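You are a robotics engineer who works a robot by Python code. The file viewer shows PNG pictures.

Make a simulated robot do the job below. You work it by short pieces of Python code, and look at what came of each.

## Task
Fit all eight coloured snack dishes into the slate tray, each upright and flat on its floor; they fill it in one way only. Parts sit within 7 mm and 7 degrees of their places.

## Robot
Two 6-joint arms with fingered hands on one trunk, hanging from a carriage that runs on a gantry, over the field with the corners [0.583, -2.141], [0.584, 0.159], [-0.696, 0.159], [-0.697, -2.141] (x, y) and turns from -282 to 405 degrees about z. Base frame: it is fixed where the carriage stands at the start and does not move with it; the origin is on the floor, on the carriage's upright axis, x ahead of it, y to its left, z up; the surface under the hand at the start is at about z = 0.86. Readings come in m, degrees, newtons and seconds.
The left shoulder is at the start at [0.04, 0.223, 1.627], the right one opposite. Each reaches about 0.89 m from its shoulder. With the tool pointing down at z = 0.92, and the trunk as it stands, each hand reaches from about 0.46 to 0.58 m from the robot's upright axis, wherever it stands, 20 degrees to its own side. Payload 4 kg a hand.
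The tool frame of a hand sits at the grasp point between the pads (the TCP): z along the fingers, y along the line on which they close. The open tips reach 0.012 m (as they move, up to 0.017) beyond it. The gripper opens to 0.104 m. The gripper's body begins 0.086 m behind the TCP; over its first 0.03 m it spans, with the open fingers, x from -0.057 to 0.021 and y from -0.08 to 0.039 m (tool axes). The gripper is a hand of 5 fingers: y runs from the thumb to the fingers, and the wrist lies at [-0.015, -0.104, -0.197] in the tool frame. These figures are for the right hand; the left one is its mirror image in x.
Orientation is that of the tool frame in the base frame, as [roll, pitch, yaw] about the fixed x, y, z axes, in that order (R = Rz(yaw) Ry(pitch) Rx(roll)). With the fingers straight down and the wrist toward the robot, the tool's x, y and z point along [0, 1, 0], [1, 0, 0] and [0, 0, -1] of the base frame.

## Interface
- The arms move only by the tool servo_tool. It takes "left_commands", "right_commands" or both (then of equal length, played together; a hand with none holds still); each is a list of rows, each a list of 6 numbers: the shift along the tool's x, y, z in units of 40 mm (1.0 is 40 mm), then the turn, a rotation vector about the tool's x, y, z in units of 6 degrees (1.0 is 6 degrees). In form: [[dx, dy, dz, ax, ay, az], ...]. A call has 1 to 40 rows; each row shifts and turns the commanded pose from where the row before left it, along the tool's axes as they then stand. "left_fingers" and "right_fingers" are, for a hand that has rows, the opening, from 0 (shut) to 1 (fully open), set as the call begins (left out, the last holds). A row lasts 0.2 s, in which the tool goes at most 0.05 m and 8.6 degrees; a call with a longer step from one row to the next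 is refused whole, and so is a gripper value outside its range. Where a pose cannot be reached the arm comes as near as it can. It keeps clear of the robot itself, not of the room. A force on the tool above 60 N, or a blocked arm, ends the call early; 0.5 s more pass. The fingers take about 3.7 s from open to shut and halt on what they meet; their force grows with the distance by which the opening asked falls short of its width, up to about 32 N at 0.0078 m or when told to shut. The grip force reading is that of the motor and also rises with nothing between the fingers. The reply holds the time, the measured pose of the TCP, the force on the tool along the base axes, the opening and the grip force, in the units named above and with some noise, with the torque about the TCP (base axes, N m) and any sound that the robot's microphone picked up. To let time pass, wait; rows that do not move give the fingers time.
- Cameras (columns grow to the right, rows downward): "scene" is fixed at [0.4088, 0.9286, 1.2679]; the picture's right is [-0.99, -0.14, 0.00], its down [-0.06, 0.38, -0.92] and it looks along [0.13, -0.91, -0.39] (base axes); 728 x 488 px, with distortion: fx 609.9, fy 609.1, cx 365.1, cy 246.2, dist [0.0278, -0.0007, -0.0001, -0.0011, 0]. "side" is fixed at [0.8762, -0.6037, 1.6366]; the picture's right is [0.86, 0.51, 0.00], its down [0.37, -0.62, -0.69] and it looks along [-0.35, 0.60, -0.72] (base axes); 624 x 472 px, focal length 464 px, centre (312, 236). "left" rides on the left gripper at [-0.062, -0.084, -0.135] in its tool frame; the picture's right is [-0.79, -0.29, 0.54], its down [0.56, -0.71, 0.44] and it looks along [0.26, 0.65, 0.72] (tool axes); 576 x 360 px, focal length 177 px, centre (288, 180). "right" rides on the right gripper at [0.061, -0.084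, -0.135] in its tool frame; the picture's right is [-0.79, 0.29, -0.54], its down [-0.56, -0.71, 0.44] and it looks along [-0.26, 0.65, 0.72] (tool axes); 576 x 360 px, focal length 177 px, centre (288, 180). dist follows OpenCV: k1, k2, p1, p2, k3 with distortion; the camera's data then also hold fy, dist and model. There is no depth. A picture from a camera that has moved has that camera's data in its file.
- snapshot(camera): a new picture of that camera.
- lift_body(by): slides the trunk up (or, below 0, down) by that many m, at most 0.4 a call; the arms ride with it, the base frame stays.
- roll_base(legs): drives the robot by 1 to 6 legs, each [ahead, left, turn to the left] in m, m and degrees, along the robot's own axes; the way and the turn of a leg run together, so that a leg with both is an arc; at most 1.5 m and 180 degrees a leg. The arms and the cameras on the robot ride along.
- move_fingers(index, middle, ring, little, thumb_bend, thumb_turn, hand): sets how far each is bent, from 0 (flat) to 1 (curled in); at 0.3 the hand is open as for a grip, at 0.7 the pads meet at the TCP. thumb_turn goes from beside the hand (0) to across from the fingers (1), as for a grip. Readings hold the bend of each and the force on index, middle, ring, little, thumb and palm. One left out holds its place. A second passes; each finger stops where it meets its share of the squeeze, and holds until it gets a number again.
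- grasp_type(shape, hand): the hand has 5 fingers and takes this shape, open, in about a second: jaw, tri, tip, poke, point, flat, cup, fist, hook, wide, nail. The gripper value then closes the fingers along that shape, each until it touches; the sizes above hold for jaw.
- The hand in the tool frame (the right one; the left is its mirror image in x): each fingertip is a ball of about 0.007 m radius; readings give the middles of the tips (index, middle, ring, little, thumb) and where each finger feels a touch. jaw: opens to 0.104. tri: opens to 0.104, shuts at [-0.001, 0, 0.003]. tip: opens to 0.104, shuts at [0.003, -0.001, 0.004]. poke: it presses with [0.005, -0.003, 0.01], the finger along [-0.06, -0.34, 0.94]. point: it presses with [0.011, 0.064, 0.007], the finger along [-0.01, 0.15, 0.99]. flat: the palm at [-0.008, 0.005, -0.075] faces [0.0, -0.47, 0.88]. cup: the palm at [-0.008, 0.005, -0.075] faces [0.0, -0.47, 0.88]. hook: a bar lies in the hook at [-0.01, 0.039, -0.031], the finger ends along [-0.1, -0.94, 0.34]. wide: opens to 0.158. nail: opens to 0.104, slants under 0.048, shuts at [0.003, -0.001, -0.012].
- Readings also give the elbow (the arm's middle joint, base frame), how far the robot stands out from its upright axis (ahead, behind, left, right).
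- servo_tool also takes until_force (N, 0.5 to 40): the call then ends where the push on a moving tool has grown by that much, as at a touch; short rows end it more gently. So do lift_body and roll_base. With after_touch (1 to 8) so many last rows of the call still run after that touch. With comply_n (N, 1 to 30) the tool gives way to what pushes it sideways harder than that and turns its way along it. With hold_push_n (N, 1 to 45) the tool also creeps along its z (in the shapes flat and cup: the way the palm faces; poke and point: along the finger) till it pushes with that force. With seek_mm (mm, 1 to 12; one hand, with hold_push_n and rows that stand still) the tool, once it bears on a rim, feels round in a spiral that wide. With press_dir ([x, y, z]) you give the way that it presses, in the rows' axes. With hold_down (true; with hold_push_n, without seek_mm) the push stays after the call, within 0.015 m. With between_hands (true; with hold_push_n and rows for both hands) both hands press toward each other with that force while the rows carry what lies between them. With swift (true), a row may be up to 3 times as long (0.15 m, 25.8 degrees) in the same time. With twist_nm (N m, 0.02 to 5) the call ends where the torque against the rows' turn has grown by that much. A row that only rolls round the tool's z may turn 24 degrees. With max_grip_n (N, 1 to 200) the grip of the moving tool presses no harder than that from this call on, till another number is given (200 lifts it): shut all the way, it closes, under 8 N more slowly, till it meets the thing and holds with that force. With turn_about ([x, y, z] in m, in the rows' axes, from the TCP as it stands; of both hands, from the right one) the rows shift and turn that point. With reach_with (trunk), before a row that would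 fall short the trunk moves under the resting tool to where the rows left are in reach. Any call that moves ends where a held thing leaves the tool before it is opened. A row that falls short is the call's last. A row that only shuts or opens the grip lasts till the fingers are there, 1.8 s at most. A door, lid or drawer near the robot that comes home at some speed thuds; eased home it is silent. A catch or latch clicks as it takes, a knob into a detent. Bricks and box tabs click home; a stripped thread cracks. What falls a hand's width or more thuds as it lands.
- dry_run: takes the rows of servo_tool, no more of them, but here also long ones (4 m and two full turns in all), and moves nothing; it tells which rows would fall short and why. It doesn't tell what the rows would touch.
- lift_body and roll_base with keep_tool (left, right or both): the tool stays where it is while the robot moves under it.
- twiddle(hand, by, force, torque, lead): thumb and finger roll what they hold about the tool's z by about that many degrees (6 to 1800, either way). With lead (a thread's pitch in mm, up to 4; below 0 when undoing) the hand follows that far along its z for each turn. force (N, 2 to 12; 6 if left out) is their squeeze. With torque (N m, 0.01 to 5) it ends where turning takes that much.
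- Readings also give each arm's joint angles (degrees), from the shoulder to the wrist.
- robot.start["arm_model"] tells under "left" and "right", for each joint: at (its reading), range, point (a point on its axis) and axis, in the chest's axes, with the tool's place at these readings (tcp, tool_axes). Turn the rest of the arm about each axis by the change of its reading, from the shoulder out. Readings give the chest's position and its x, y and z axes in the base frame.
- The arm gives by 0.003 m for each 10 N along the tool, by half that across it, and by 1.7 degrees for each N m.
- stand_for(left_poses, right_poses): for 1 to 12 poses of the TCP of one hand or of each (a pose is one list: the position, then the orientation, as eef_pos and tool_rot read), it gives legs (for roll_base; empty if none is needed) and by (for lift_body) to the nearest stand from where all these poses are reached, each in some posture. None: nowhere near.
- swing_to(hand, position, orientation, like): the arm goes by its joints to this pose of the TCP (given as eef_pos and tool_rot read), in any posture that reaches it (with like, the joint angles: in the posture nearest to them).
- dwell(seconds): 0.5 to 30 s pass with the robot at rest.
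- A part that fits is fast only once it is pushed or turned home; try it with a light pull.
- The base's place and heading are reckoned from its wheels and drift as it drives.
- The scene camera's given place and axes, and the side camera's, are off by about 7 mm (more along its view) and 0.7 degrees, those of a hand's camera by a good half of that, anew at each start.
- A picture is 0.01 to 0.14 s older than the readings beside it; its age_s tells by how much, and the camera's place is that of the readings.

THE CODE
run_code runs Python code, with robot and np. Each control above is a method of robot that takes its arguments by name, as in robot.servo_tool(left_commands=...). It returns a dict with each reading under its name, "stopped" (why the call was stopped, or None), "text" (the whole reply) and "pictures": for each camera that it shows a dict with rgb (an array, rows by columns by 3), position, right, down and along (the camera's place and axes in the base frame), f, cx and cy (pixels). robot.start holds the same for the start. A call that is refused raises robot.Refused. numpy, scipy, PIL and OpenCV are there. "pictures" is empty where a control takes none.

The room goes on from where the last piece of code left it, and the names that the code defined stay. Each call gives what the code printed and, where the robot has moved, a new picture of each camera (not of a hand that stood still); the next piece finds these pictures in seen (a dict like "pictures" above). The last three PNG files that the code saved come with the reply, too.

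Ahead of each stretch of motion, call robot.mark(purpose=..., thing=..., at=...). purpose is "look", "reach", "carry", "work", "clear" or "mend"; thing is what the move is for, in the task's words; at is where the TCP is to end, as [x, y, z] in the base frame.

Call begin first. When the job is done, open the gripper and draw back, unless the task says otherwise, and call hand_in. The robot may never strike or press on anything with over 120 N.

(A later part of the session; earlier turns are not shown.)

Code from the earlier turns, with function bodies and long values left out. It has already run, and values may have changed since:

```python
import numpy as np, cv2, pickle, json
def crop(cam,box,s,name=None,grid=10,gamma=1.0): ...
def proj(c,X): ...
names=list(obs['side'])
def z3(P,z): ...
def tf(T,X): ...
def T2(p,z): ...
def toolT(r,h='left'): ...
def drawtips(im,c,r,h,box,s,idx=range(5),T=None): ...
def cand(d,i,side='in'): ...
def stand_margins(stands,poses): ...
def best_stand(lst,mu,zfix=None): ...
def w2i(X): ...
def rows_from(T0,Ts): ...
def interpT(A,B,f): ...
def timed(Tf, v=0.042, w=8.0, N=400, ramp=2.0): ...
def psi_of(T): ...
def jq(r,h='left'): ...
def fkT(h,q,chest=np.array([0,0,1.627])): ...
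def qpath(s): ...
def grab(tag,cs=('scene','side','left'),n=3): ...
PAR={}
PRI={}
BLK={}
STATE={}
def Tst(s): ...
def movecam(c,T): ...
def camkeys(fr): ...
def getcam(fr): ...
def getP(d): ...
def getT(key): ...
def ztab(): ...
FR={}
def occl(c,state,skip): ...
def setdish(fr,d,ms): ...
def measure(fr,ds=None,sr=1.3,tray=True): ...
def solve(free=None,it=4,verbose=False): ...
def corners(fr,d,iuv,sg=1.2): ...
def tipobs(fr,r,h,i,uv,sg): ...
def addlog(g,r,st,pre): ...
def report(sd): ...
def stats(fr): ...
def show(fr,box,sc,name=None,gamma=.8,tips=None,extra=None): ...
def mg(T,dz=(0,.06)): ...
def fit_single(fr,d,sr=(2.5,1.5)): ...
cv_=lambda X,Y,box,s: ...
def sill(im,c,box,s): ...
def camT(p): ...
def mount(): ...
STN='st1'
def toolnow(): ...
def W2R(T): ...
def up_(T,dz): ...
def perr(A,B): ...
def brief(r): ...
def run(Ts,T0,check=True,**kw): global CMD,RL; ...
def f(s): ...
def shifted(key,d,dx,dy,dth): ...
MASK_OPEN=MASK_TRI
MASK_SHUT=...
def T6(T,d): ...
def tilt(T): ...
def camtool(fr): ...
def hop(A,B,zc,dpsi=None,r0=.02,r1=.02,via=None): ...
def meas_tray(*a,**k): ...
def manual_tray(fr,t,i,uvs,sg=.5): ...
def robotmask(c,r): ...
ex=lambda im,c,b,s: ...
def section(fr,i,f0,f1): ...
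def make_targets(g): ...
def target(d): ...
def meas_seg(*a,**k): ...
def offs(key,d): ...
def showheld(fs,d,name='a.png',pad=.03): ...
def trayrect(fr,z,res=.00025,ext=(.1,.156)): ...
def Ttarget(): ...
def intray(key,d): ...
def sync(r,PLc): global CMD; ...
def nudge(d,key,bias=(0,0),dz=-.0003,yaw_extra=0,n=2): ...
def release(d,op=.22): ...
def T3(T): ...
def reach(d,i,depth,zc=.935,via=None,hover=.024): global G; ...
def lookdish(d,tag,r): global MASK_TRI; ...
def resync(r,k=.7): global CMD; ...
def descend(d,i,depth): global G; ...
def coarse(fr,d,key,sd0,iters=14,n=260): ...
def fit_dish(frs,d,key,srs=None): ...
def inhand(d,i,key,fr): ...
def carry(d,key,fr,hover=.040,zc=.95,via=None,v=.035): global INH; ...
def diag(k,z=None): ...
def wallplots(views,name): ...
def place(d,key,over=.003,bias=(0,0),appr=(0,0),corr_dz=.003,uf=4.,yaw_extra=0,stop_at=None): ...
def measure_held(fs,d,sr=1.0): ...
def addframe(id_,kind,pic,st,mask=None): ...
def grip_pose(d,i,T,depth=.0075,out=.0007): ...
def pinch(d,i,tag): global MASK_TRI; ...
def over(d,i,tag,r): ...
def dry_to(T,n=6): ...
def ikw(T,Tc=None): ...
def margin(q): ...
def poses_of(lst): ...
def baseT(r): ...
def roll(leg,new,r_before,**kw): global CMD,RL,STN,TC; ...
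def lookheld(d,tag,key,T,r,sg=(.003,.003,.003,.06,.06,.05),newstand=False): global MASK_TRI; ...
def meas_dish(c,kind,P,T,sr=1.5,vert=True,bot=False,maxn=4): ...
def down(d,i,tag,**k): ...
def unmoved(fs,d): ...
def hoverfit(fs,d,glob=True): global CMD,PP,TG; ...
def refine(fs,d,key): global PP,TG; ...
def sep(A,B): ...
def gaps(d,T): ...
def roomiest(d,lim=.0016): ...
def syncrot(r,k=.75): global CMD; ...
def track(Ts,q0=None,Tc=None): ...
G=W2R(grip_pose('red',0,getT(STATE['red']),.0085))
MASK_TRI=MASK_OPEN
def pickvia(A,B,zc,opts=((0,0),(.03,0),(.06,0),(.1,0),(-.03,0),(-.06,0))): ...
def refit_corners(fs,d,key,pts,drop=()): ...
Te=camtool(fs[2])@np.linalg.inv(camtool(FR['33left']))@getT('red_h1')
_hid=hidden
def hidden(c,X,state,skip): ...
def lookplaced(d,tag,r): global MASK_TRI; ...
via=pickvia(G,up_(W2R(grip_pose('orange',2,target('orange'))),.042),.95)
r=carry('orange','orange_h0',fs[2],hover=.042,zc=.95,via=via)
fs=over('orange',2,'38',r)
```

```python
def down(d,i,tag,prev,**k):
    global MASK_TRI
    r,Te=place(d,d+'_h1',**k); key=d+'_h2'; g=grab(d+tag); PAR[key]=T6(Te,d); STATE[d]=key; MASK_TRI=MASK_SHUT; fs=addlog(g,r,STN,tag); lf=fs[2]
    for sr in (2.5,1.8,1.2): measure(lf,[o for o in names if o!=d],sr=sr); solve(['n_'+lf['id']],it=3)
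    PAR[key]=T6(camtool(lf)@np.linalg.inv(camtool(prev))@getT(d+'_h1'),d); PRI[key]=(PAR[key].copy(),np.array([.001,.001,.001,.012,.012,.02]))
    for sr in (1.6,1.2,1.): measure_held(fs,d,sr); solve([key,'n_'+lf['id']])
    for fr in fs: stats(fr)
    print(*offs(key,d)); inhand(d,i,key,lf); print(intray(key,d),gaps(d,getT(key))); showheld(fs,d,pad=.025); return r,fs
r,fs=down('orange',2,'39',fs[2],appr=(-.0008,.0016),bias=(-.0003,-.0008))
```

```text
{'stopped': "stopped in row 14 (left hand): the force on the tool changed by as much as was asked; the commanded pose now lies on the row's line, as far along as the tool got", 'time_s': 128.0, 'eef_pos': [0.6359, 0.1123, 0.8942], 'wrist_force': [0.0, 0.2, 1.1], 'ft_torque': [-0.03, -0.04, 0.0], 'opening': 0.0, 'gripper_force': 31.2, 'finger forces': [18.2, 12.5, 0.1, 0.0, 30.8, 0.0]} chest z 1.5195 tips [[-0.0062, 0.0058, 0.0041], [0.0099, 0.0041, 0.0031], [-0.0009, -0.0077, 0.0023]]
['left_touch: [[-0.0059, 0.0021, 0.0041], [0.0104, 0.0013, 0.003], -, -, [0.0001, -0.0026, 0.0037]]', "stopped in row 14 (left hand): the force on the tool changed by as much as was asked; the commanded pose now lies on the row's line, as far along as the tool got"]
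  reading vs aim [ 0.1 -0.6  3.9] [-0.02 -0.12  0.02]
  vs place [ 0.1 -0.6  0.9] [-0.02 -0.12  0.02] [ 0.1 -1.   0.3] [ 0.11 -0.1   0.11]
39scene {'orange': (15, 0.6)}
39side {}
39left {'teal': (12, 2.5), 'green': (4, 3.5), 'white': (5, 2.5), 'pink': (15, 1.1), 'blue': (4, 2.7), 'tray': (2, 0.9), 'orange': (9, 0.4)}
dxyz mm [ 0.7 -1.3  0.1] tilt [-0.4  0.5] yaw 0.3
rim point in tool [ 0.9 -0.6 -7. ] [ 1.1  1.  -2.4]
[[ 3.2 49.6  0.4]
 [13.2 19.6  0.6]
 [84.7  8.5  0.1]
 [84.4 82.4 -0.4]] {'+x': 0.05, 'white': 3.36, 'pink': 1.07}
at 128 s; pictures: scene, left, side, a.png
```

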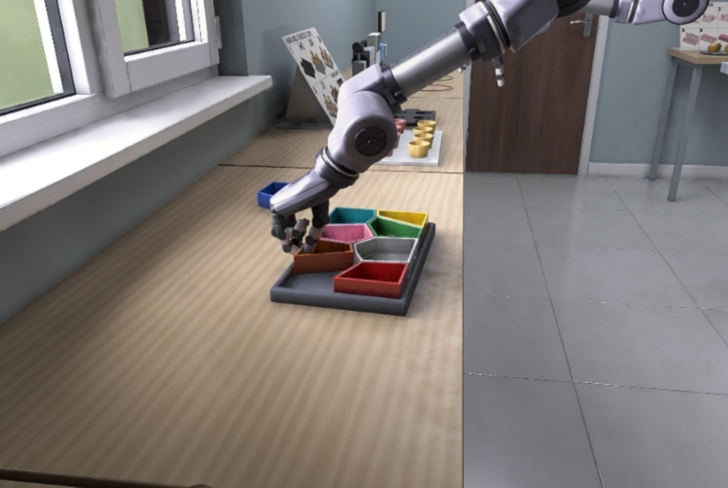

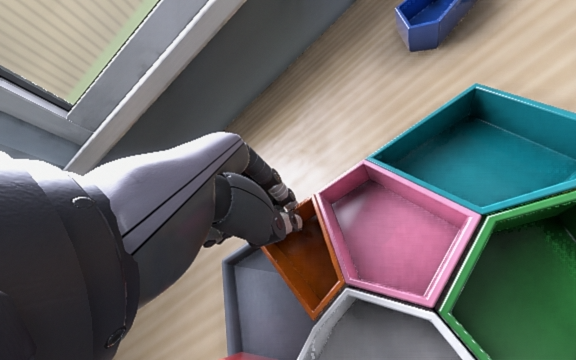

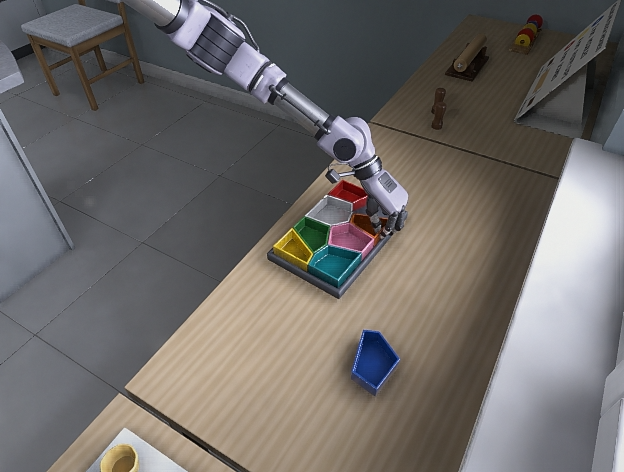

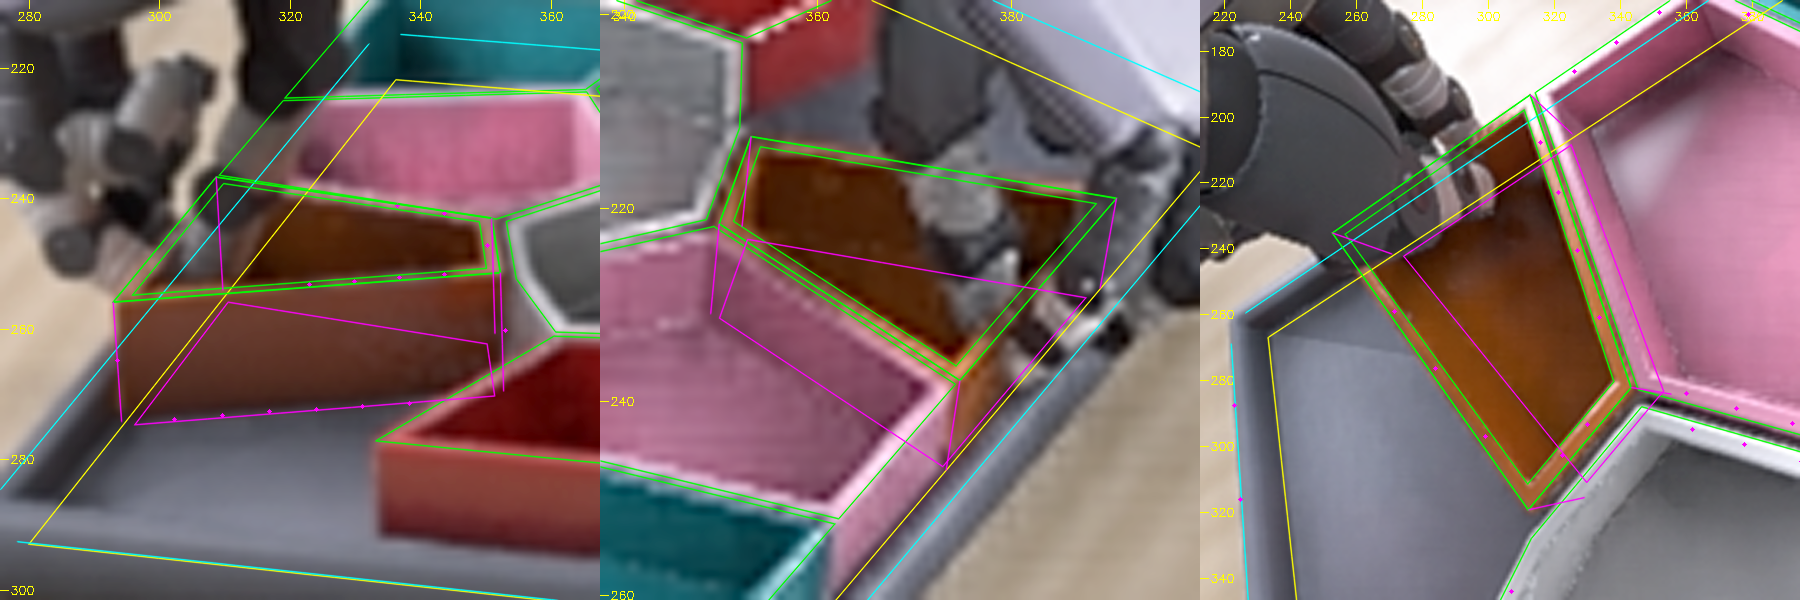

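```python
r=release('orange'); fs=lookplaced('orange','40',r); unmoved(fs,'blue')
r=reach('blue',1,.0085,zc=.94); syncrot(r); fs=lookdish('blue','41',r); hoverfit(fs,'blue'); show(fs[2],(200,150,450,360),4,'a.png',tips=r,gamma=.7); show(fs[0],(260,195,445,320),7,'b.png'); ap=roomiest('blue')
```

```text
{'stopped': None, 'time_s': 129.5, 'eef_pos': [0.6337, 0.1121, 0.8951], 'wrist_force': [0.5, -0.3, -1.0], 'ft_torque': [0.03, -0.01, 0.01], 'opening': 0.0236, 'gripper_force': 0.0, 'finger forces': [0.0, 0.0, 0.0, 0.0, 0.1, 0.0]} chest z 1.5195 tips [[-0.0067, 0.0187, 0.004], [0.0108, 0.0189, 0.0042], [0.0003, -0.0193, 0.0022]]
['left_mean force: [0.12, 0.11, 0.06]', 'right_mean force: [-0.05, 0.19, -0.21]']
  reading vs aim [-2.1 -0.8  1.2] [-0.02 -0.12  0.02]
40scene {'orange': (13, 0.7)}
40side {'orange': (3, 2.2)}
40left {'teal': (13, 2.3), 'green': (6, 2.2), 'white': (6, 2.1), 'pink': (19, 2.4), 'blue': (4, 2.4), 'tray': (2, 1.0), 'orange': (8, 0.5)}
dxyz mm [-0.3 -1.2  0. ] tilt [0. 0.] yaw 0.3
blue check [(0.1, -0.3, -0.4, 10.0, 0.8)]
{'stopped': None, 'time_s': 132.4, 'eef_pos': [0.7889, -0.1858, 0.9103], 'wrist_force': [-0.4, -0.5, 0.0], 'ft_torque': [-0.04, 0.03, 0.02], 'opening': 0.0264, 'gripper_force': 0.0, 'finger forces': [0.0, 0.0, 0.1, 0.1, 0.1, 0.0]} chest z 1.5195 tips [[-0.007, 0.02, 0.0041], [0.0092, 0.0193, 0.004], [-0.0001, -0.0206, 0.003]]
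  reading vs aim [-2.3 -1.1  0.7] [ 0.1  -0.02 -0.41]
cam vs aim [-1.8 -1.2 -0.4] [-0.02  0.06 -0.09]
41scene None
41side (1.4, -0.7, -2.5, 5.0, 2.4)
41left (0.8, -0.5, -0.2, 11.0, 0.7)
n 3606 mad 0.6768526627934126
zr [890.6] +- [0.3]
dim [ 3.  31.3] +- [0.  0.1]
TR [547.8  78.6 -88.7  85.2 141.7   8.4  22.   10.3] +- [0.3 0.3 1.1 0.2 0.2 0.2 0.2 0. ]
c_left [-1.   0.1 -5.2  4.8  0.7  4.3] +- [0.2 0.2 0.3 0.6 0.6 0.7]
st1 [0.1 0.  0.9] +- [0.4 0.5 1.1]
st2 [-0.2 -0.7  0.3] +- [0.4 0.4 1.1]
Q [ 86.1863 142.0317   3.6606]
extent [ 84.0364 139.2233] res 0.1410159775831199
41scene {'yellow': (7, 0.4), 'teal': (8, 0.6), 'green': (8, 1.4), 'white': (12, 0.8), 'pink': (8, 1.8), 'orange': (22, 1.1), 'red': (19, 1.1)}
41side {'white': (4, 0.4), 'orange': (7, 0.6), 'red': (9, 1.0)}
41left {'blue': (12, 0.5)}
yellow dxyz mm [1.6 0.4 0. ] tilt [0. 0.] yaw 0.3
teal dxyz mm [0.5 2.1 0. ] tilt [0. 0.] yaw -0.1
green dxyz mm [1.1 0.3 0. ] tilt [0. 0.] yaw -0.4
white dxyz mm [ 0.1 -0.6  0. ] tilt [0. 0.] yaw 0.3
pink dxyz mm [0.4 0.6 0. ] tilt [0. 0.] yaw -0.1
orange dxyz mm [-0.4 -1.2  0. ] tilt [0. 0.] yaw 0.2
red dxyz mm [-0.4 -1.1  0. ] tilt [0. 0.] yaw 0.5
tool by picture [-2.4 -1.1 -0.1]
nominal {'+x': 0.9, '+y': 0.97, 'white': 3.07, 'orange': 3.96, 'red': 2.77} best [-0.8 -1. ] {'+x': 1.61, '+y': 2.03, 'white': 1.92, 'orange': 3.23, 'red': 2.51}
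at 132 s; pictures: scene, left, side, a.png, b.png
```

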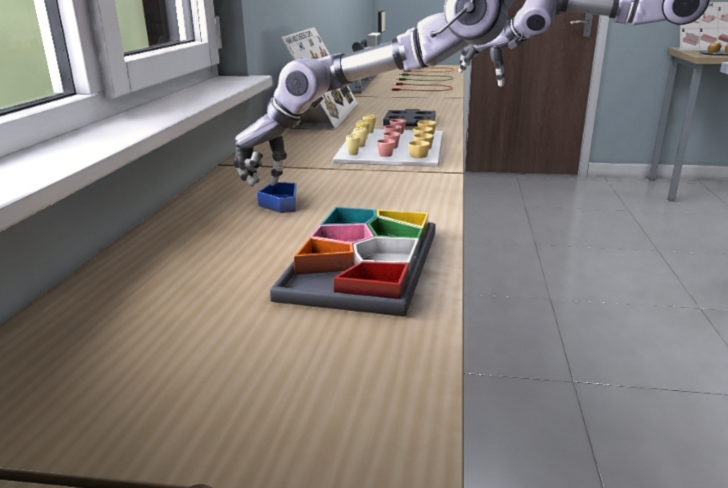

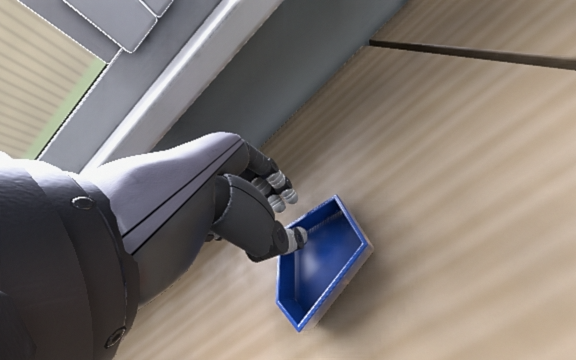

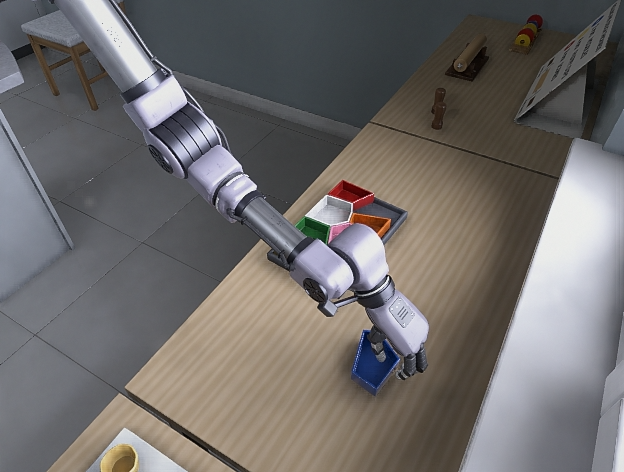

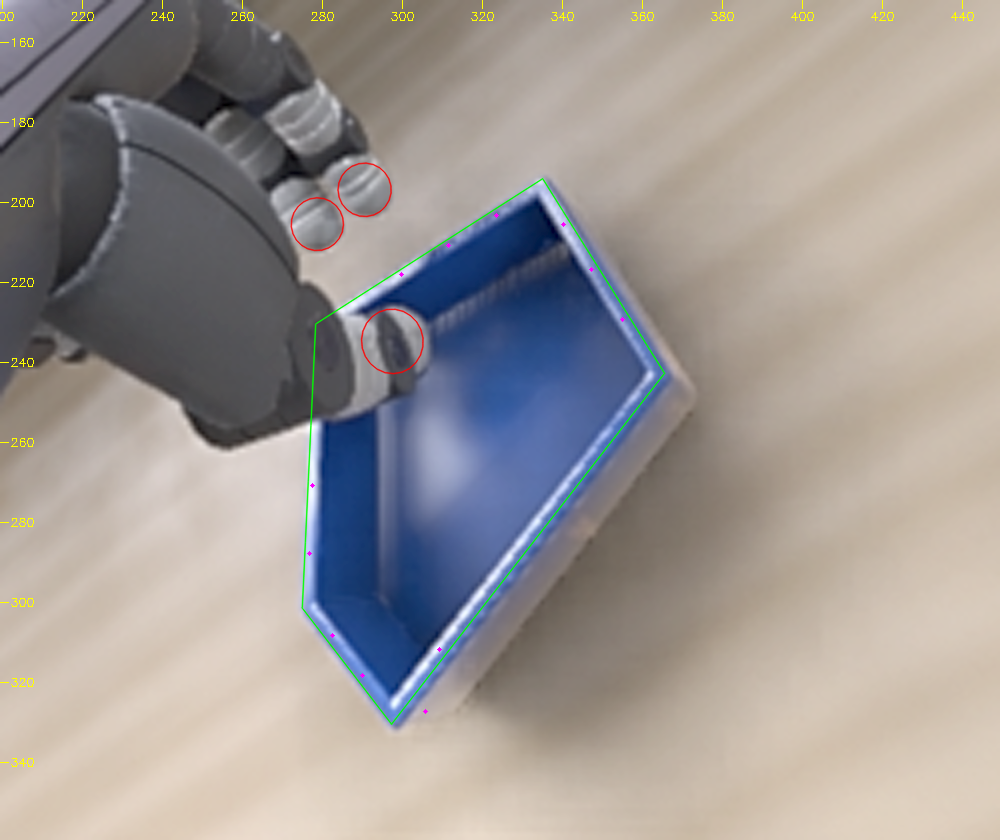

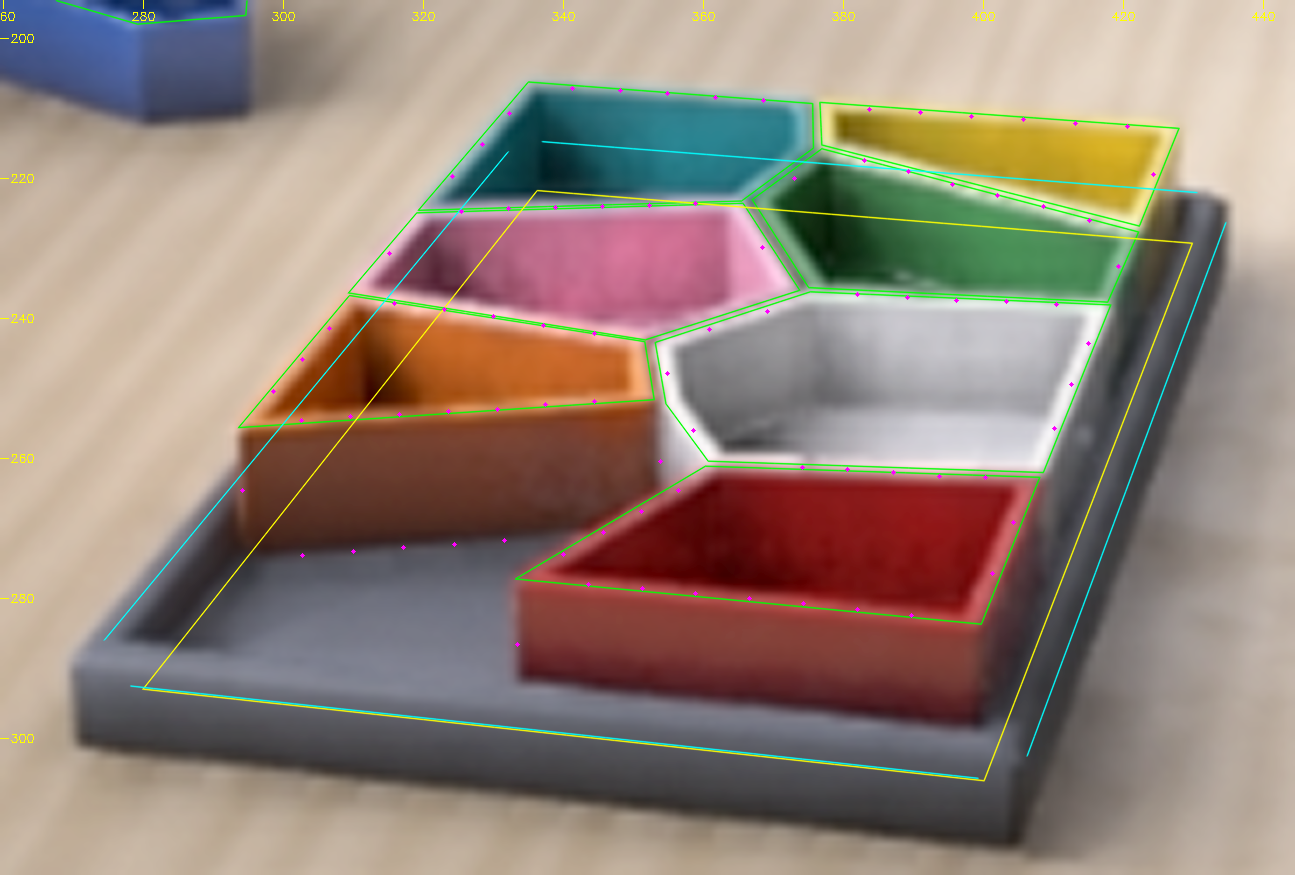

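```python
via=pickvia(G,up_(W2R(grip_pose('blue',1,target('blue'))),.042),.95)
r=descend('blue',1,.0085); fs=pinch('blue',1,'42')
showheld(fs,'blue',pad=.02)
```

```text
via (0, 0) 0.0 26.9 26.5
{'stopped': None, 'time_s': 133.4, 'eef_pos': [0.791, -0.1853, 0.8848], 'wrist_force': [0.2, 1.1, -0.5], 'ft_torque': [0.01, 0.02, 0.02], 'opening': 0.0264, 'gripper_force': 0.0, 'finger forces': [0.0, 0.0, 0.1, 0.1, 0.0, 0.1]} chest z 1.5195 tips [[-0.007, 0.02, 0.0041], [0.0092, 0.0193, 0.004], [-0.0001, -0.0206, 0.003]]
  reading vs aim [-0.4 -0.2 -0.8] [ 0.1  -0.02  0.33]
{'stopped': None, 'time_s': 135.3, 'eef_pos': [0.7902, -0.1859, 0.8848], 'wrist_force': [-0.7, -0.4, -0.1], 'ft_torque': [0.0, -0.04, 0.0], 'opening': 0.0, 'gripper_force': 32.3, 'finger forces': [15.8, 13.6, 0.0, 0.0, 29.3, 0.0]} chest z 1.5195 tips [[-0.0059, 0.0043, 0.0037], [0.0098, 0.0039, 0.0034], [0.0009, -0.0085, 0.0018]]
['left_mean force: [0.1, 0.05, 0.13]', 'left_touch: [[-0.006, -0.0004, 0.004], [0.0091, -0.0004, 0.0039], -, -, [0.0014, -0.0038, 0.0015]]', 'right_mean force: [-0.08, -0.14, -0.05]']
  reading vs aim [-1.2 -0.8 -0.8] [ 0.08 -0.11  0.33]
{'stopped': None, 'time_s': 136.2, 'eef_pos': [0.7904, -0.186, 0.8849], 'wrist_force': [-0.2, -0.9, -0.1], 'ft_torque': [-0.01, -0.05, 0.01], 'opening': 0.0, 'gripper_force': 28.4, 'finger forces': [15.7, 12.6, 0.0, 0.0, 28.3, 0.1]} chest z 1.5195 tips [[-0.0059, 0.0043, 0.0037], [0.0098, 0.0039, 0.0034], [-0.0005, -0.0081, 0.0018]]
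['left_mean force: [-0.17, -0.26, 0.19]', 'left_touch: [[-0.0057, -0.0002, 0.0044], [0.0099, -0.0014, 0.0025], -, -, [0.0001, -0.0039, 0.0021]]', 'right_mean force: [0.14, -0.36, 0.01]']
moved by pinch [-1.4 -2.6 -0.3  4.   3.  61.6]
rim point in tool [ 0.7 -1.7 -6. ] [ 0.3  0.2 -3.2]
at 136 s; pictures: scene, left, side, a.png
```

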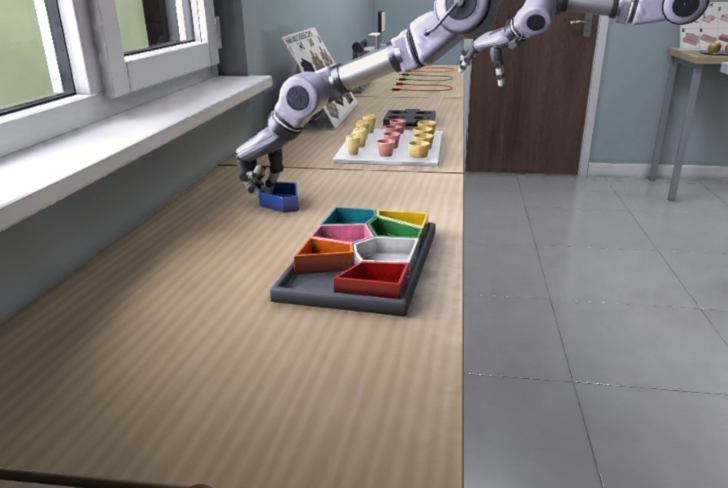

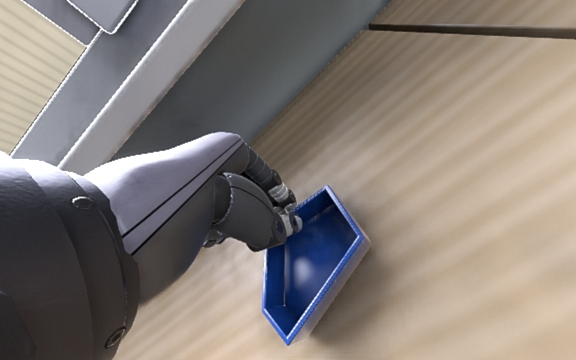

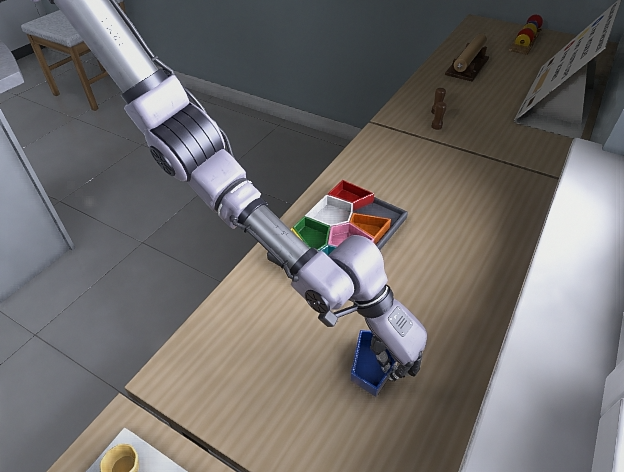

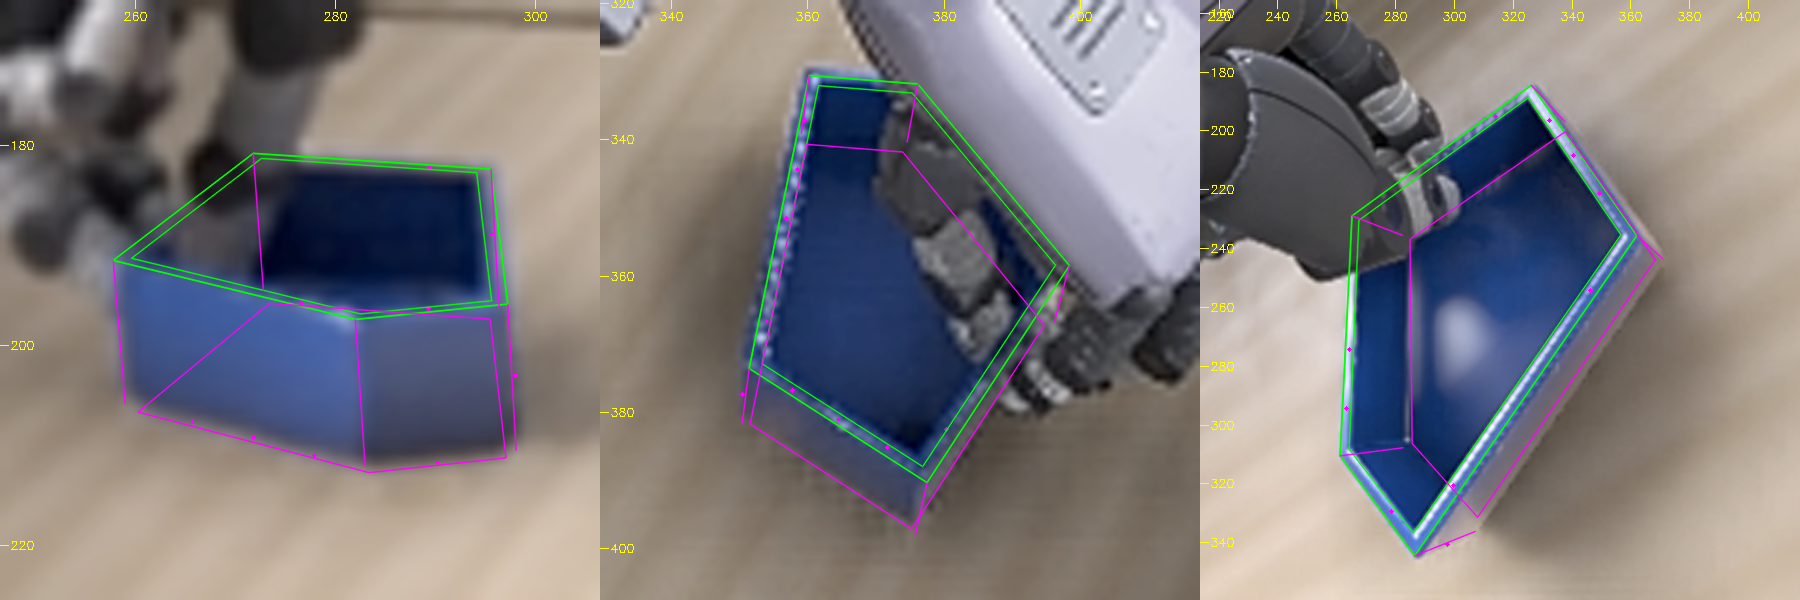

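```python
r=carry('blue','blue_h0',fs[2],hover=.042,zc=.95,via=via); syncrot(r); resync(r,.7); fs=over('blue',1,'43',r)
ap=roomiest('blue'); show(fs[2],(200,140,480,360),5,'b.png')
```

```text
{'stopped': None, 'time_s': 140.1, 'eef_pos': [0.5952, 0.2145, 0.9365], 'wrist_force': [-0.3, 0.5, -2.0], 'ft_torque': [0.04, 0.01, 0.03], 'opening': 0.0, 'gripper_force': 28.4, 'finger forces': [16.2, 12.2, 0.1, 0.0, 28.3, 0.0]} chest z 1.5195 tips [[-0.0059, 0.0043, 0.0037], [0.0101, 0.0038, 0.0025], [-0.0005, -0.0094, 0.0022]]
['left_touch: [[-0.0058, 0.0007, 0.0049], [0.0097, -0.0007, 0.0024], -, -, [-0.0002, -0.0045, 0.0022]]']
  reading vs aim [-3.3 -0.3 -0.4] [-0.03 -0.2   0.18]
43scene {'blue': (16, 0.7)}
43side {'blue': (13, 0.5)}
43left {'white': (4, 1.6), 'orange': (7, 0.8), 'red': (8, 1.8), 'tray': (2, 0.4), 'blue': (12, 0.6)}
n [-0.3  0.1 -1.4 -2.6 -2.8 -0.1] sd [0.1 0.1 0.1 5.7 4.4 3.8] st3 [ 0.2 -0.7  1.4]
dxyz mm [-0.1 -2.6 41.4] tilt [1.3 1. ] yaw 3.2
rim point in tool [-0.1 -2.6 -5.4] [-1.3  1.3 -6. ]
nominal {'+x': 0.9, '+y': 0.97, 'white': 3.07, 'orange': 3.96, 'red': 2.77} best [-0.8 -1. ] {'+x': 1.61, '+y': 2.03, 'white': 1.92, 'orange': 3.23, 'red': 2.51}
at 140 s; pictures: scene, left, side, a.png, b.png
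```

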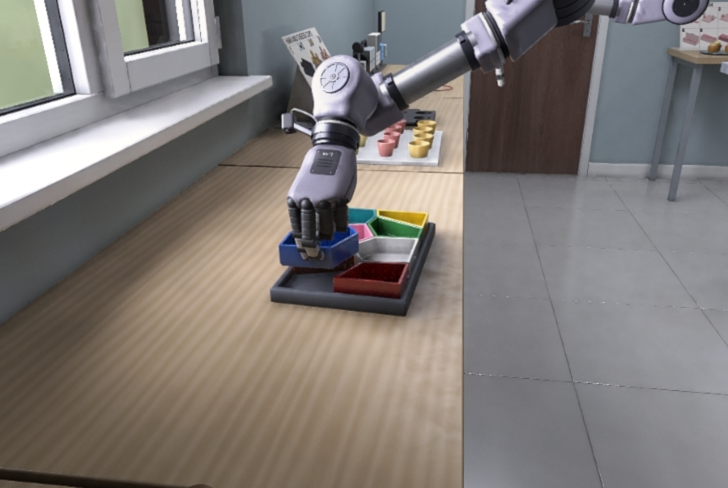

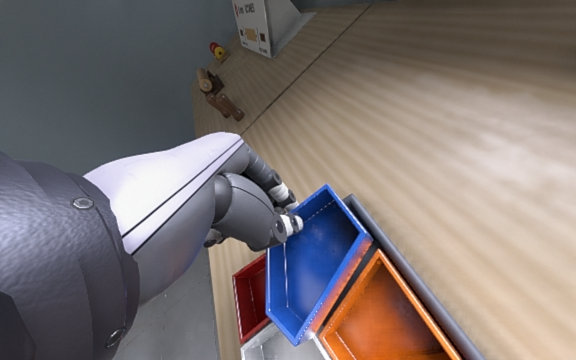

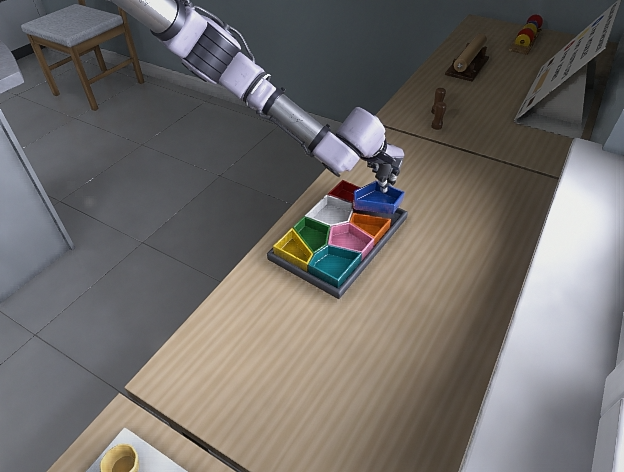

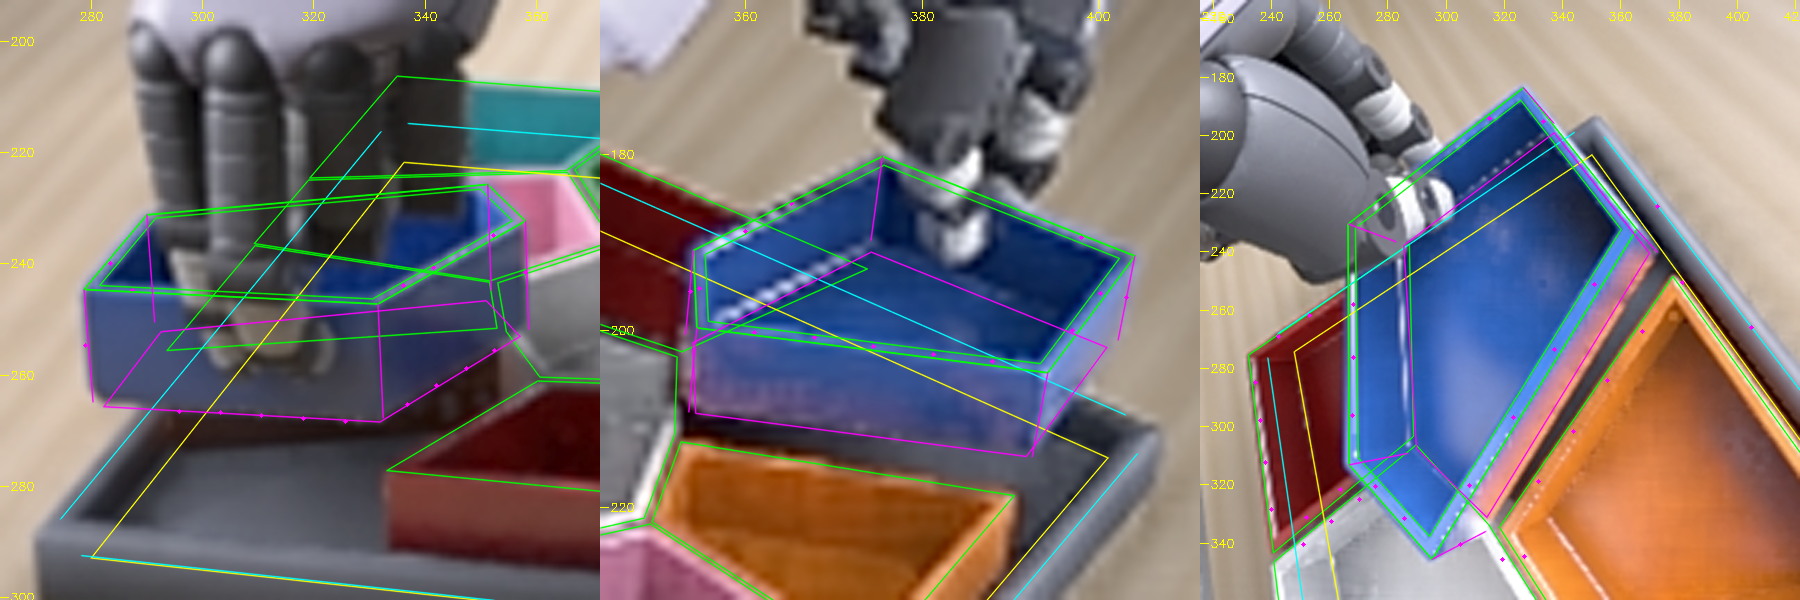

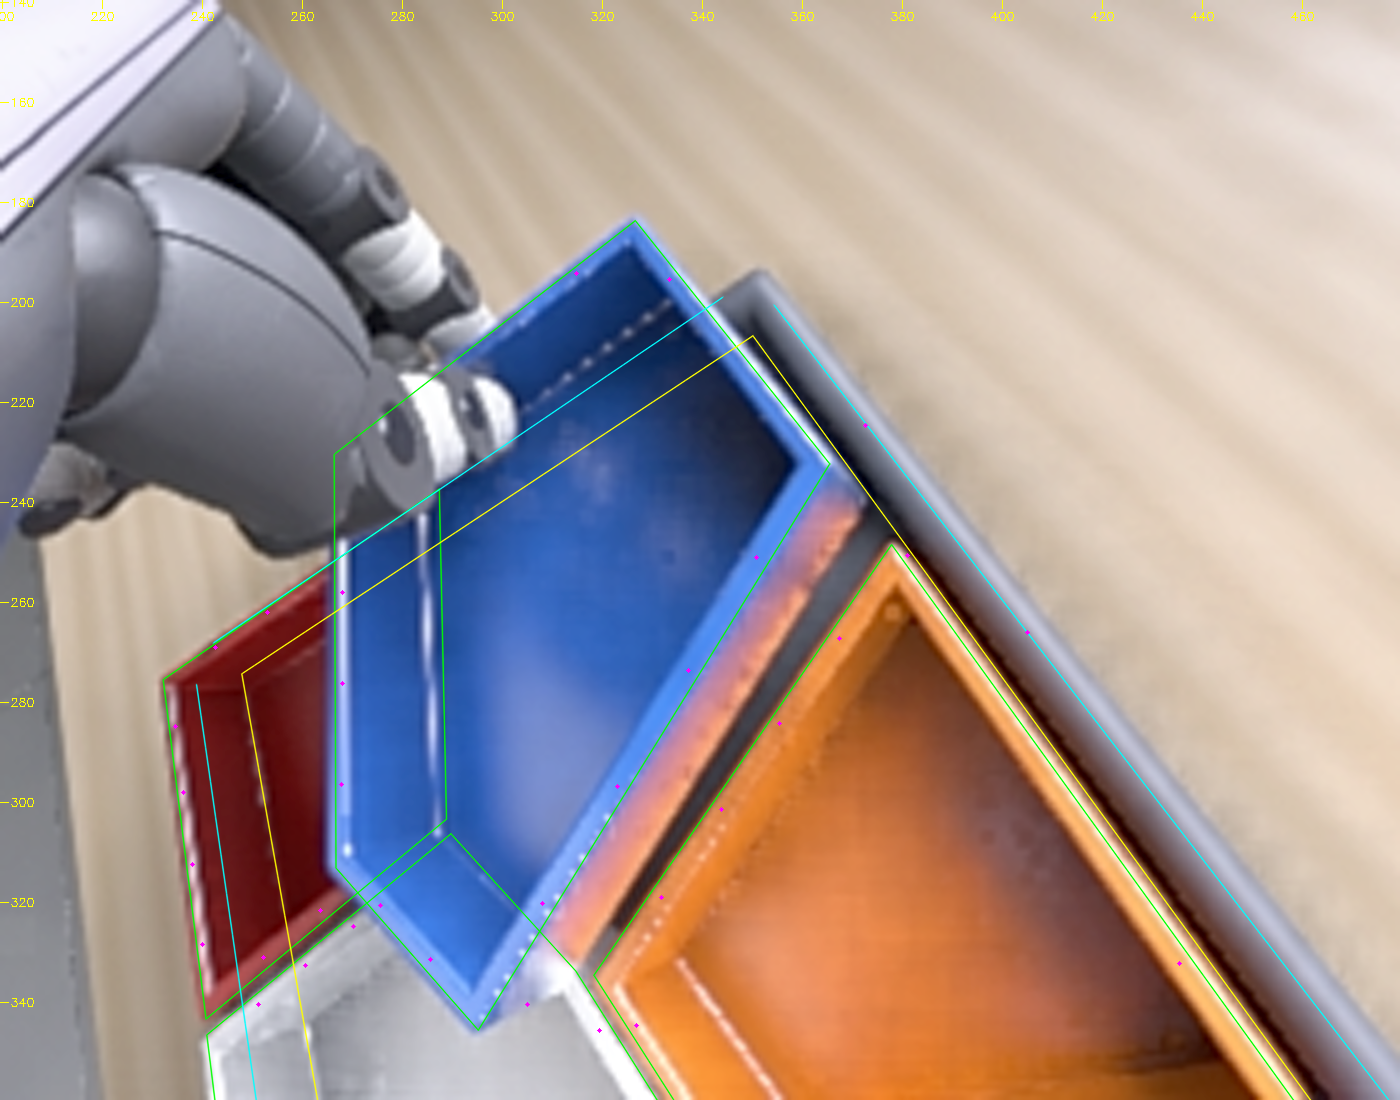

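```python
crop(fs[0]['pic'],(265,215,375,290),12,'a.png',gamma=.8)
crop(fs[1]['pic'],(345,172,415,227),18,'b.png',gamma=.8)
crop(fs[2]['pic'],(220,170,400,360),7,'c.png')
for fr,(b,s) in zip(fs,(((265,215),12),((345,172),18),((220,170),7))):
    uv=proj(getcam(fr),tf(getT('blue_h1'),z3(getP('blue'),0))); print(fr['id'],((uv-b+.5)*s).round(0).tolist())
for d in ('red','white','orange'):
    uv=proj(getcam(fs[2]),tf(getT(STATE[d]),z3(getP(d),0))); print(d,((uv-(220,170)+.5)*7).round(0).tolist())
```

```text
43scene [[305.0, 200.0], [170.0, 361.0], [804.0, 393.0], [1123.0, 213.0], [1042.0, 135.0]]
43side [[895.0, 598.0], [1073.0, 360.0], [558.0, 157.0], [173.0, 349.0], [180.0, 507.0]]
43left [[1022.0, 439.0], [749.0, 99.0], [328.0, 426.0], [330.0, 1005.0], [530.0, 1232.0]]
red [[475.0, 474.0], [88.0, 742.0], [148.0, 1217.0], [485.0, 937.0]]
white [[302.0, 2467.0], [849.0, 2180.0], [883.0, 1493.0], [666.0, 1149.0], [491.0, 957.0], [149.0, 1239.0]]
orange [[692.0, 1155.0], [902.0, 1485.0], [1707.0, 1380.0], [1108.0, 553.0]]
at 140 s; pictures: a.png, b.png, c.png
```

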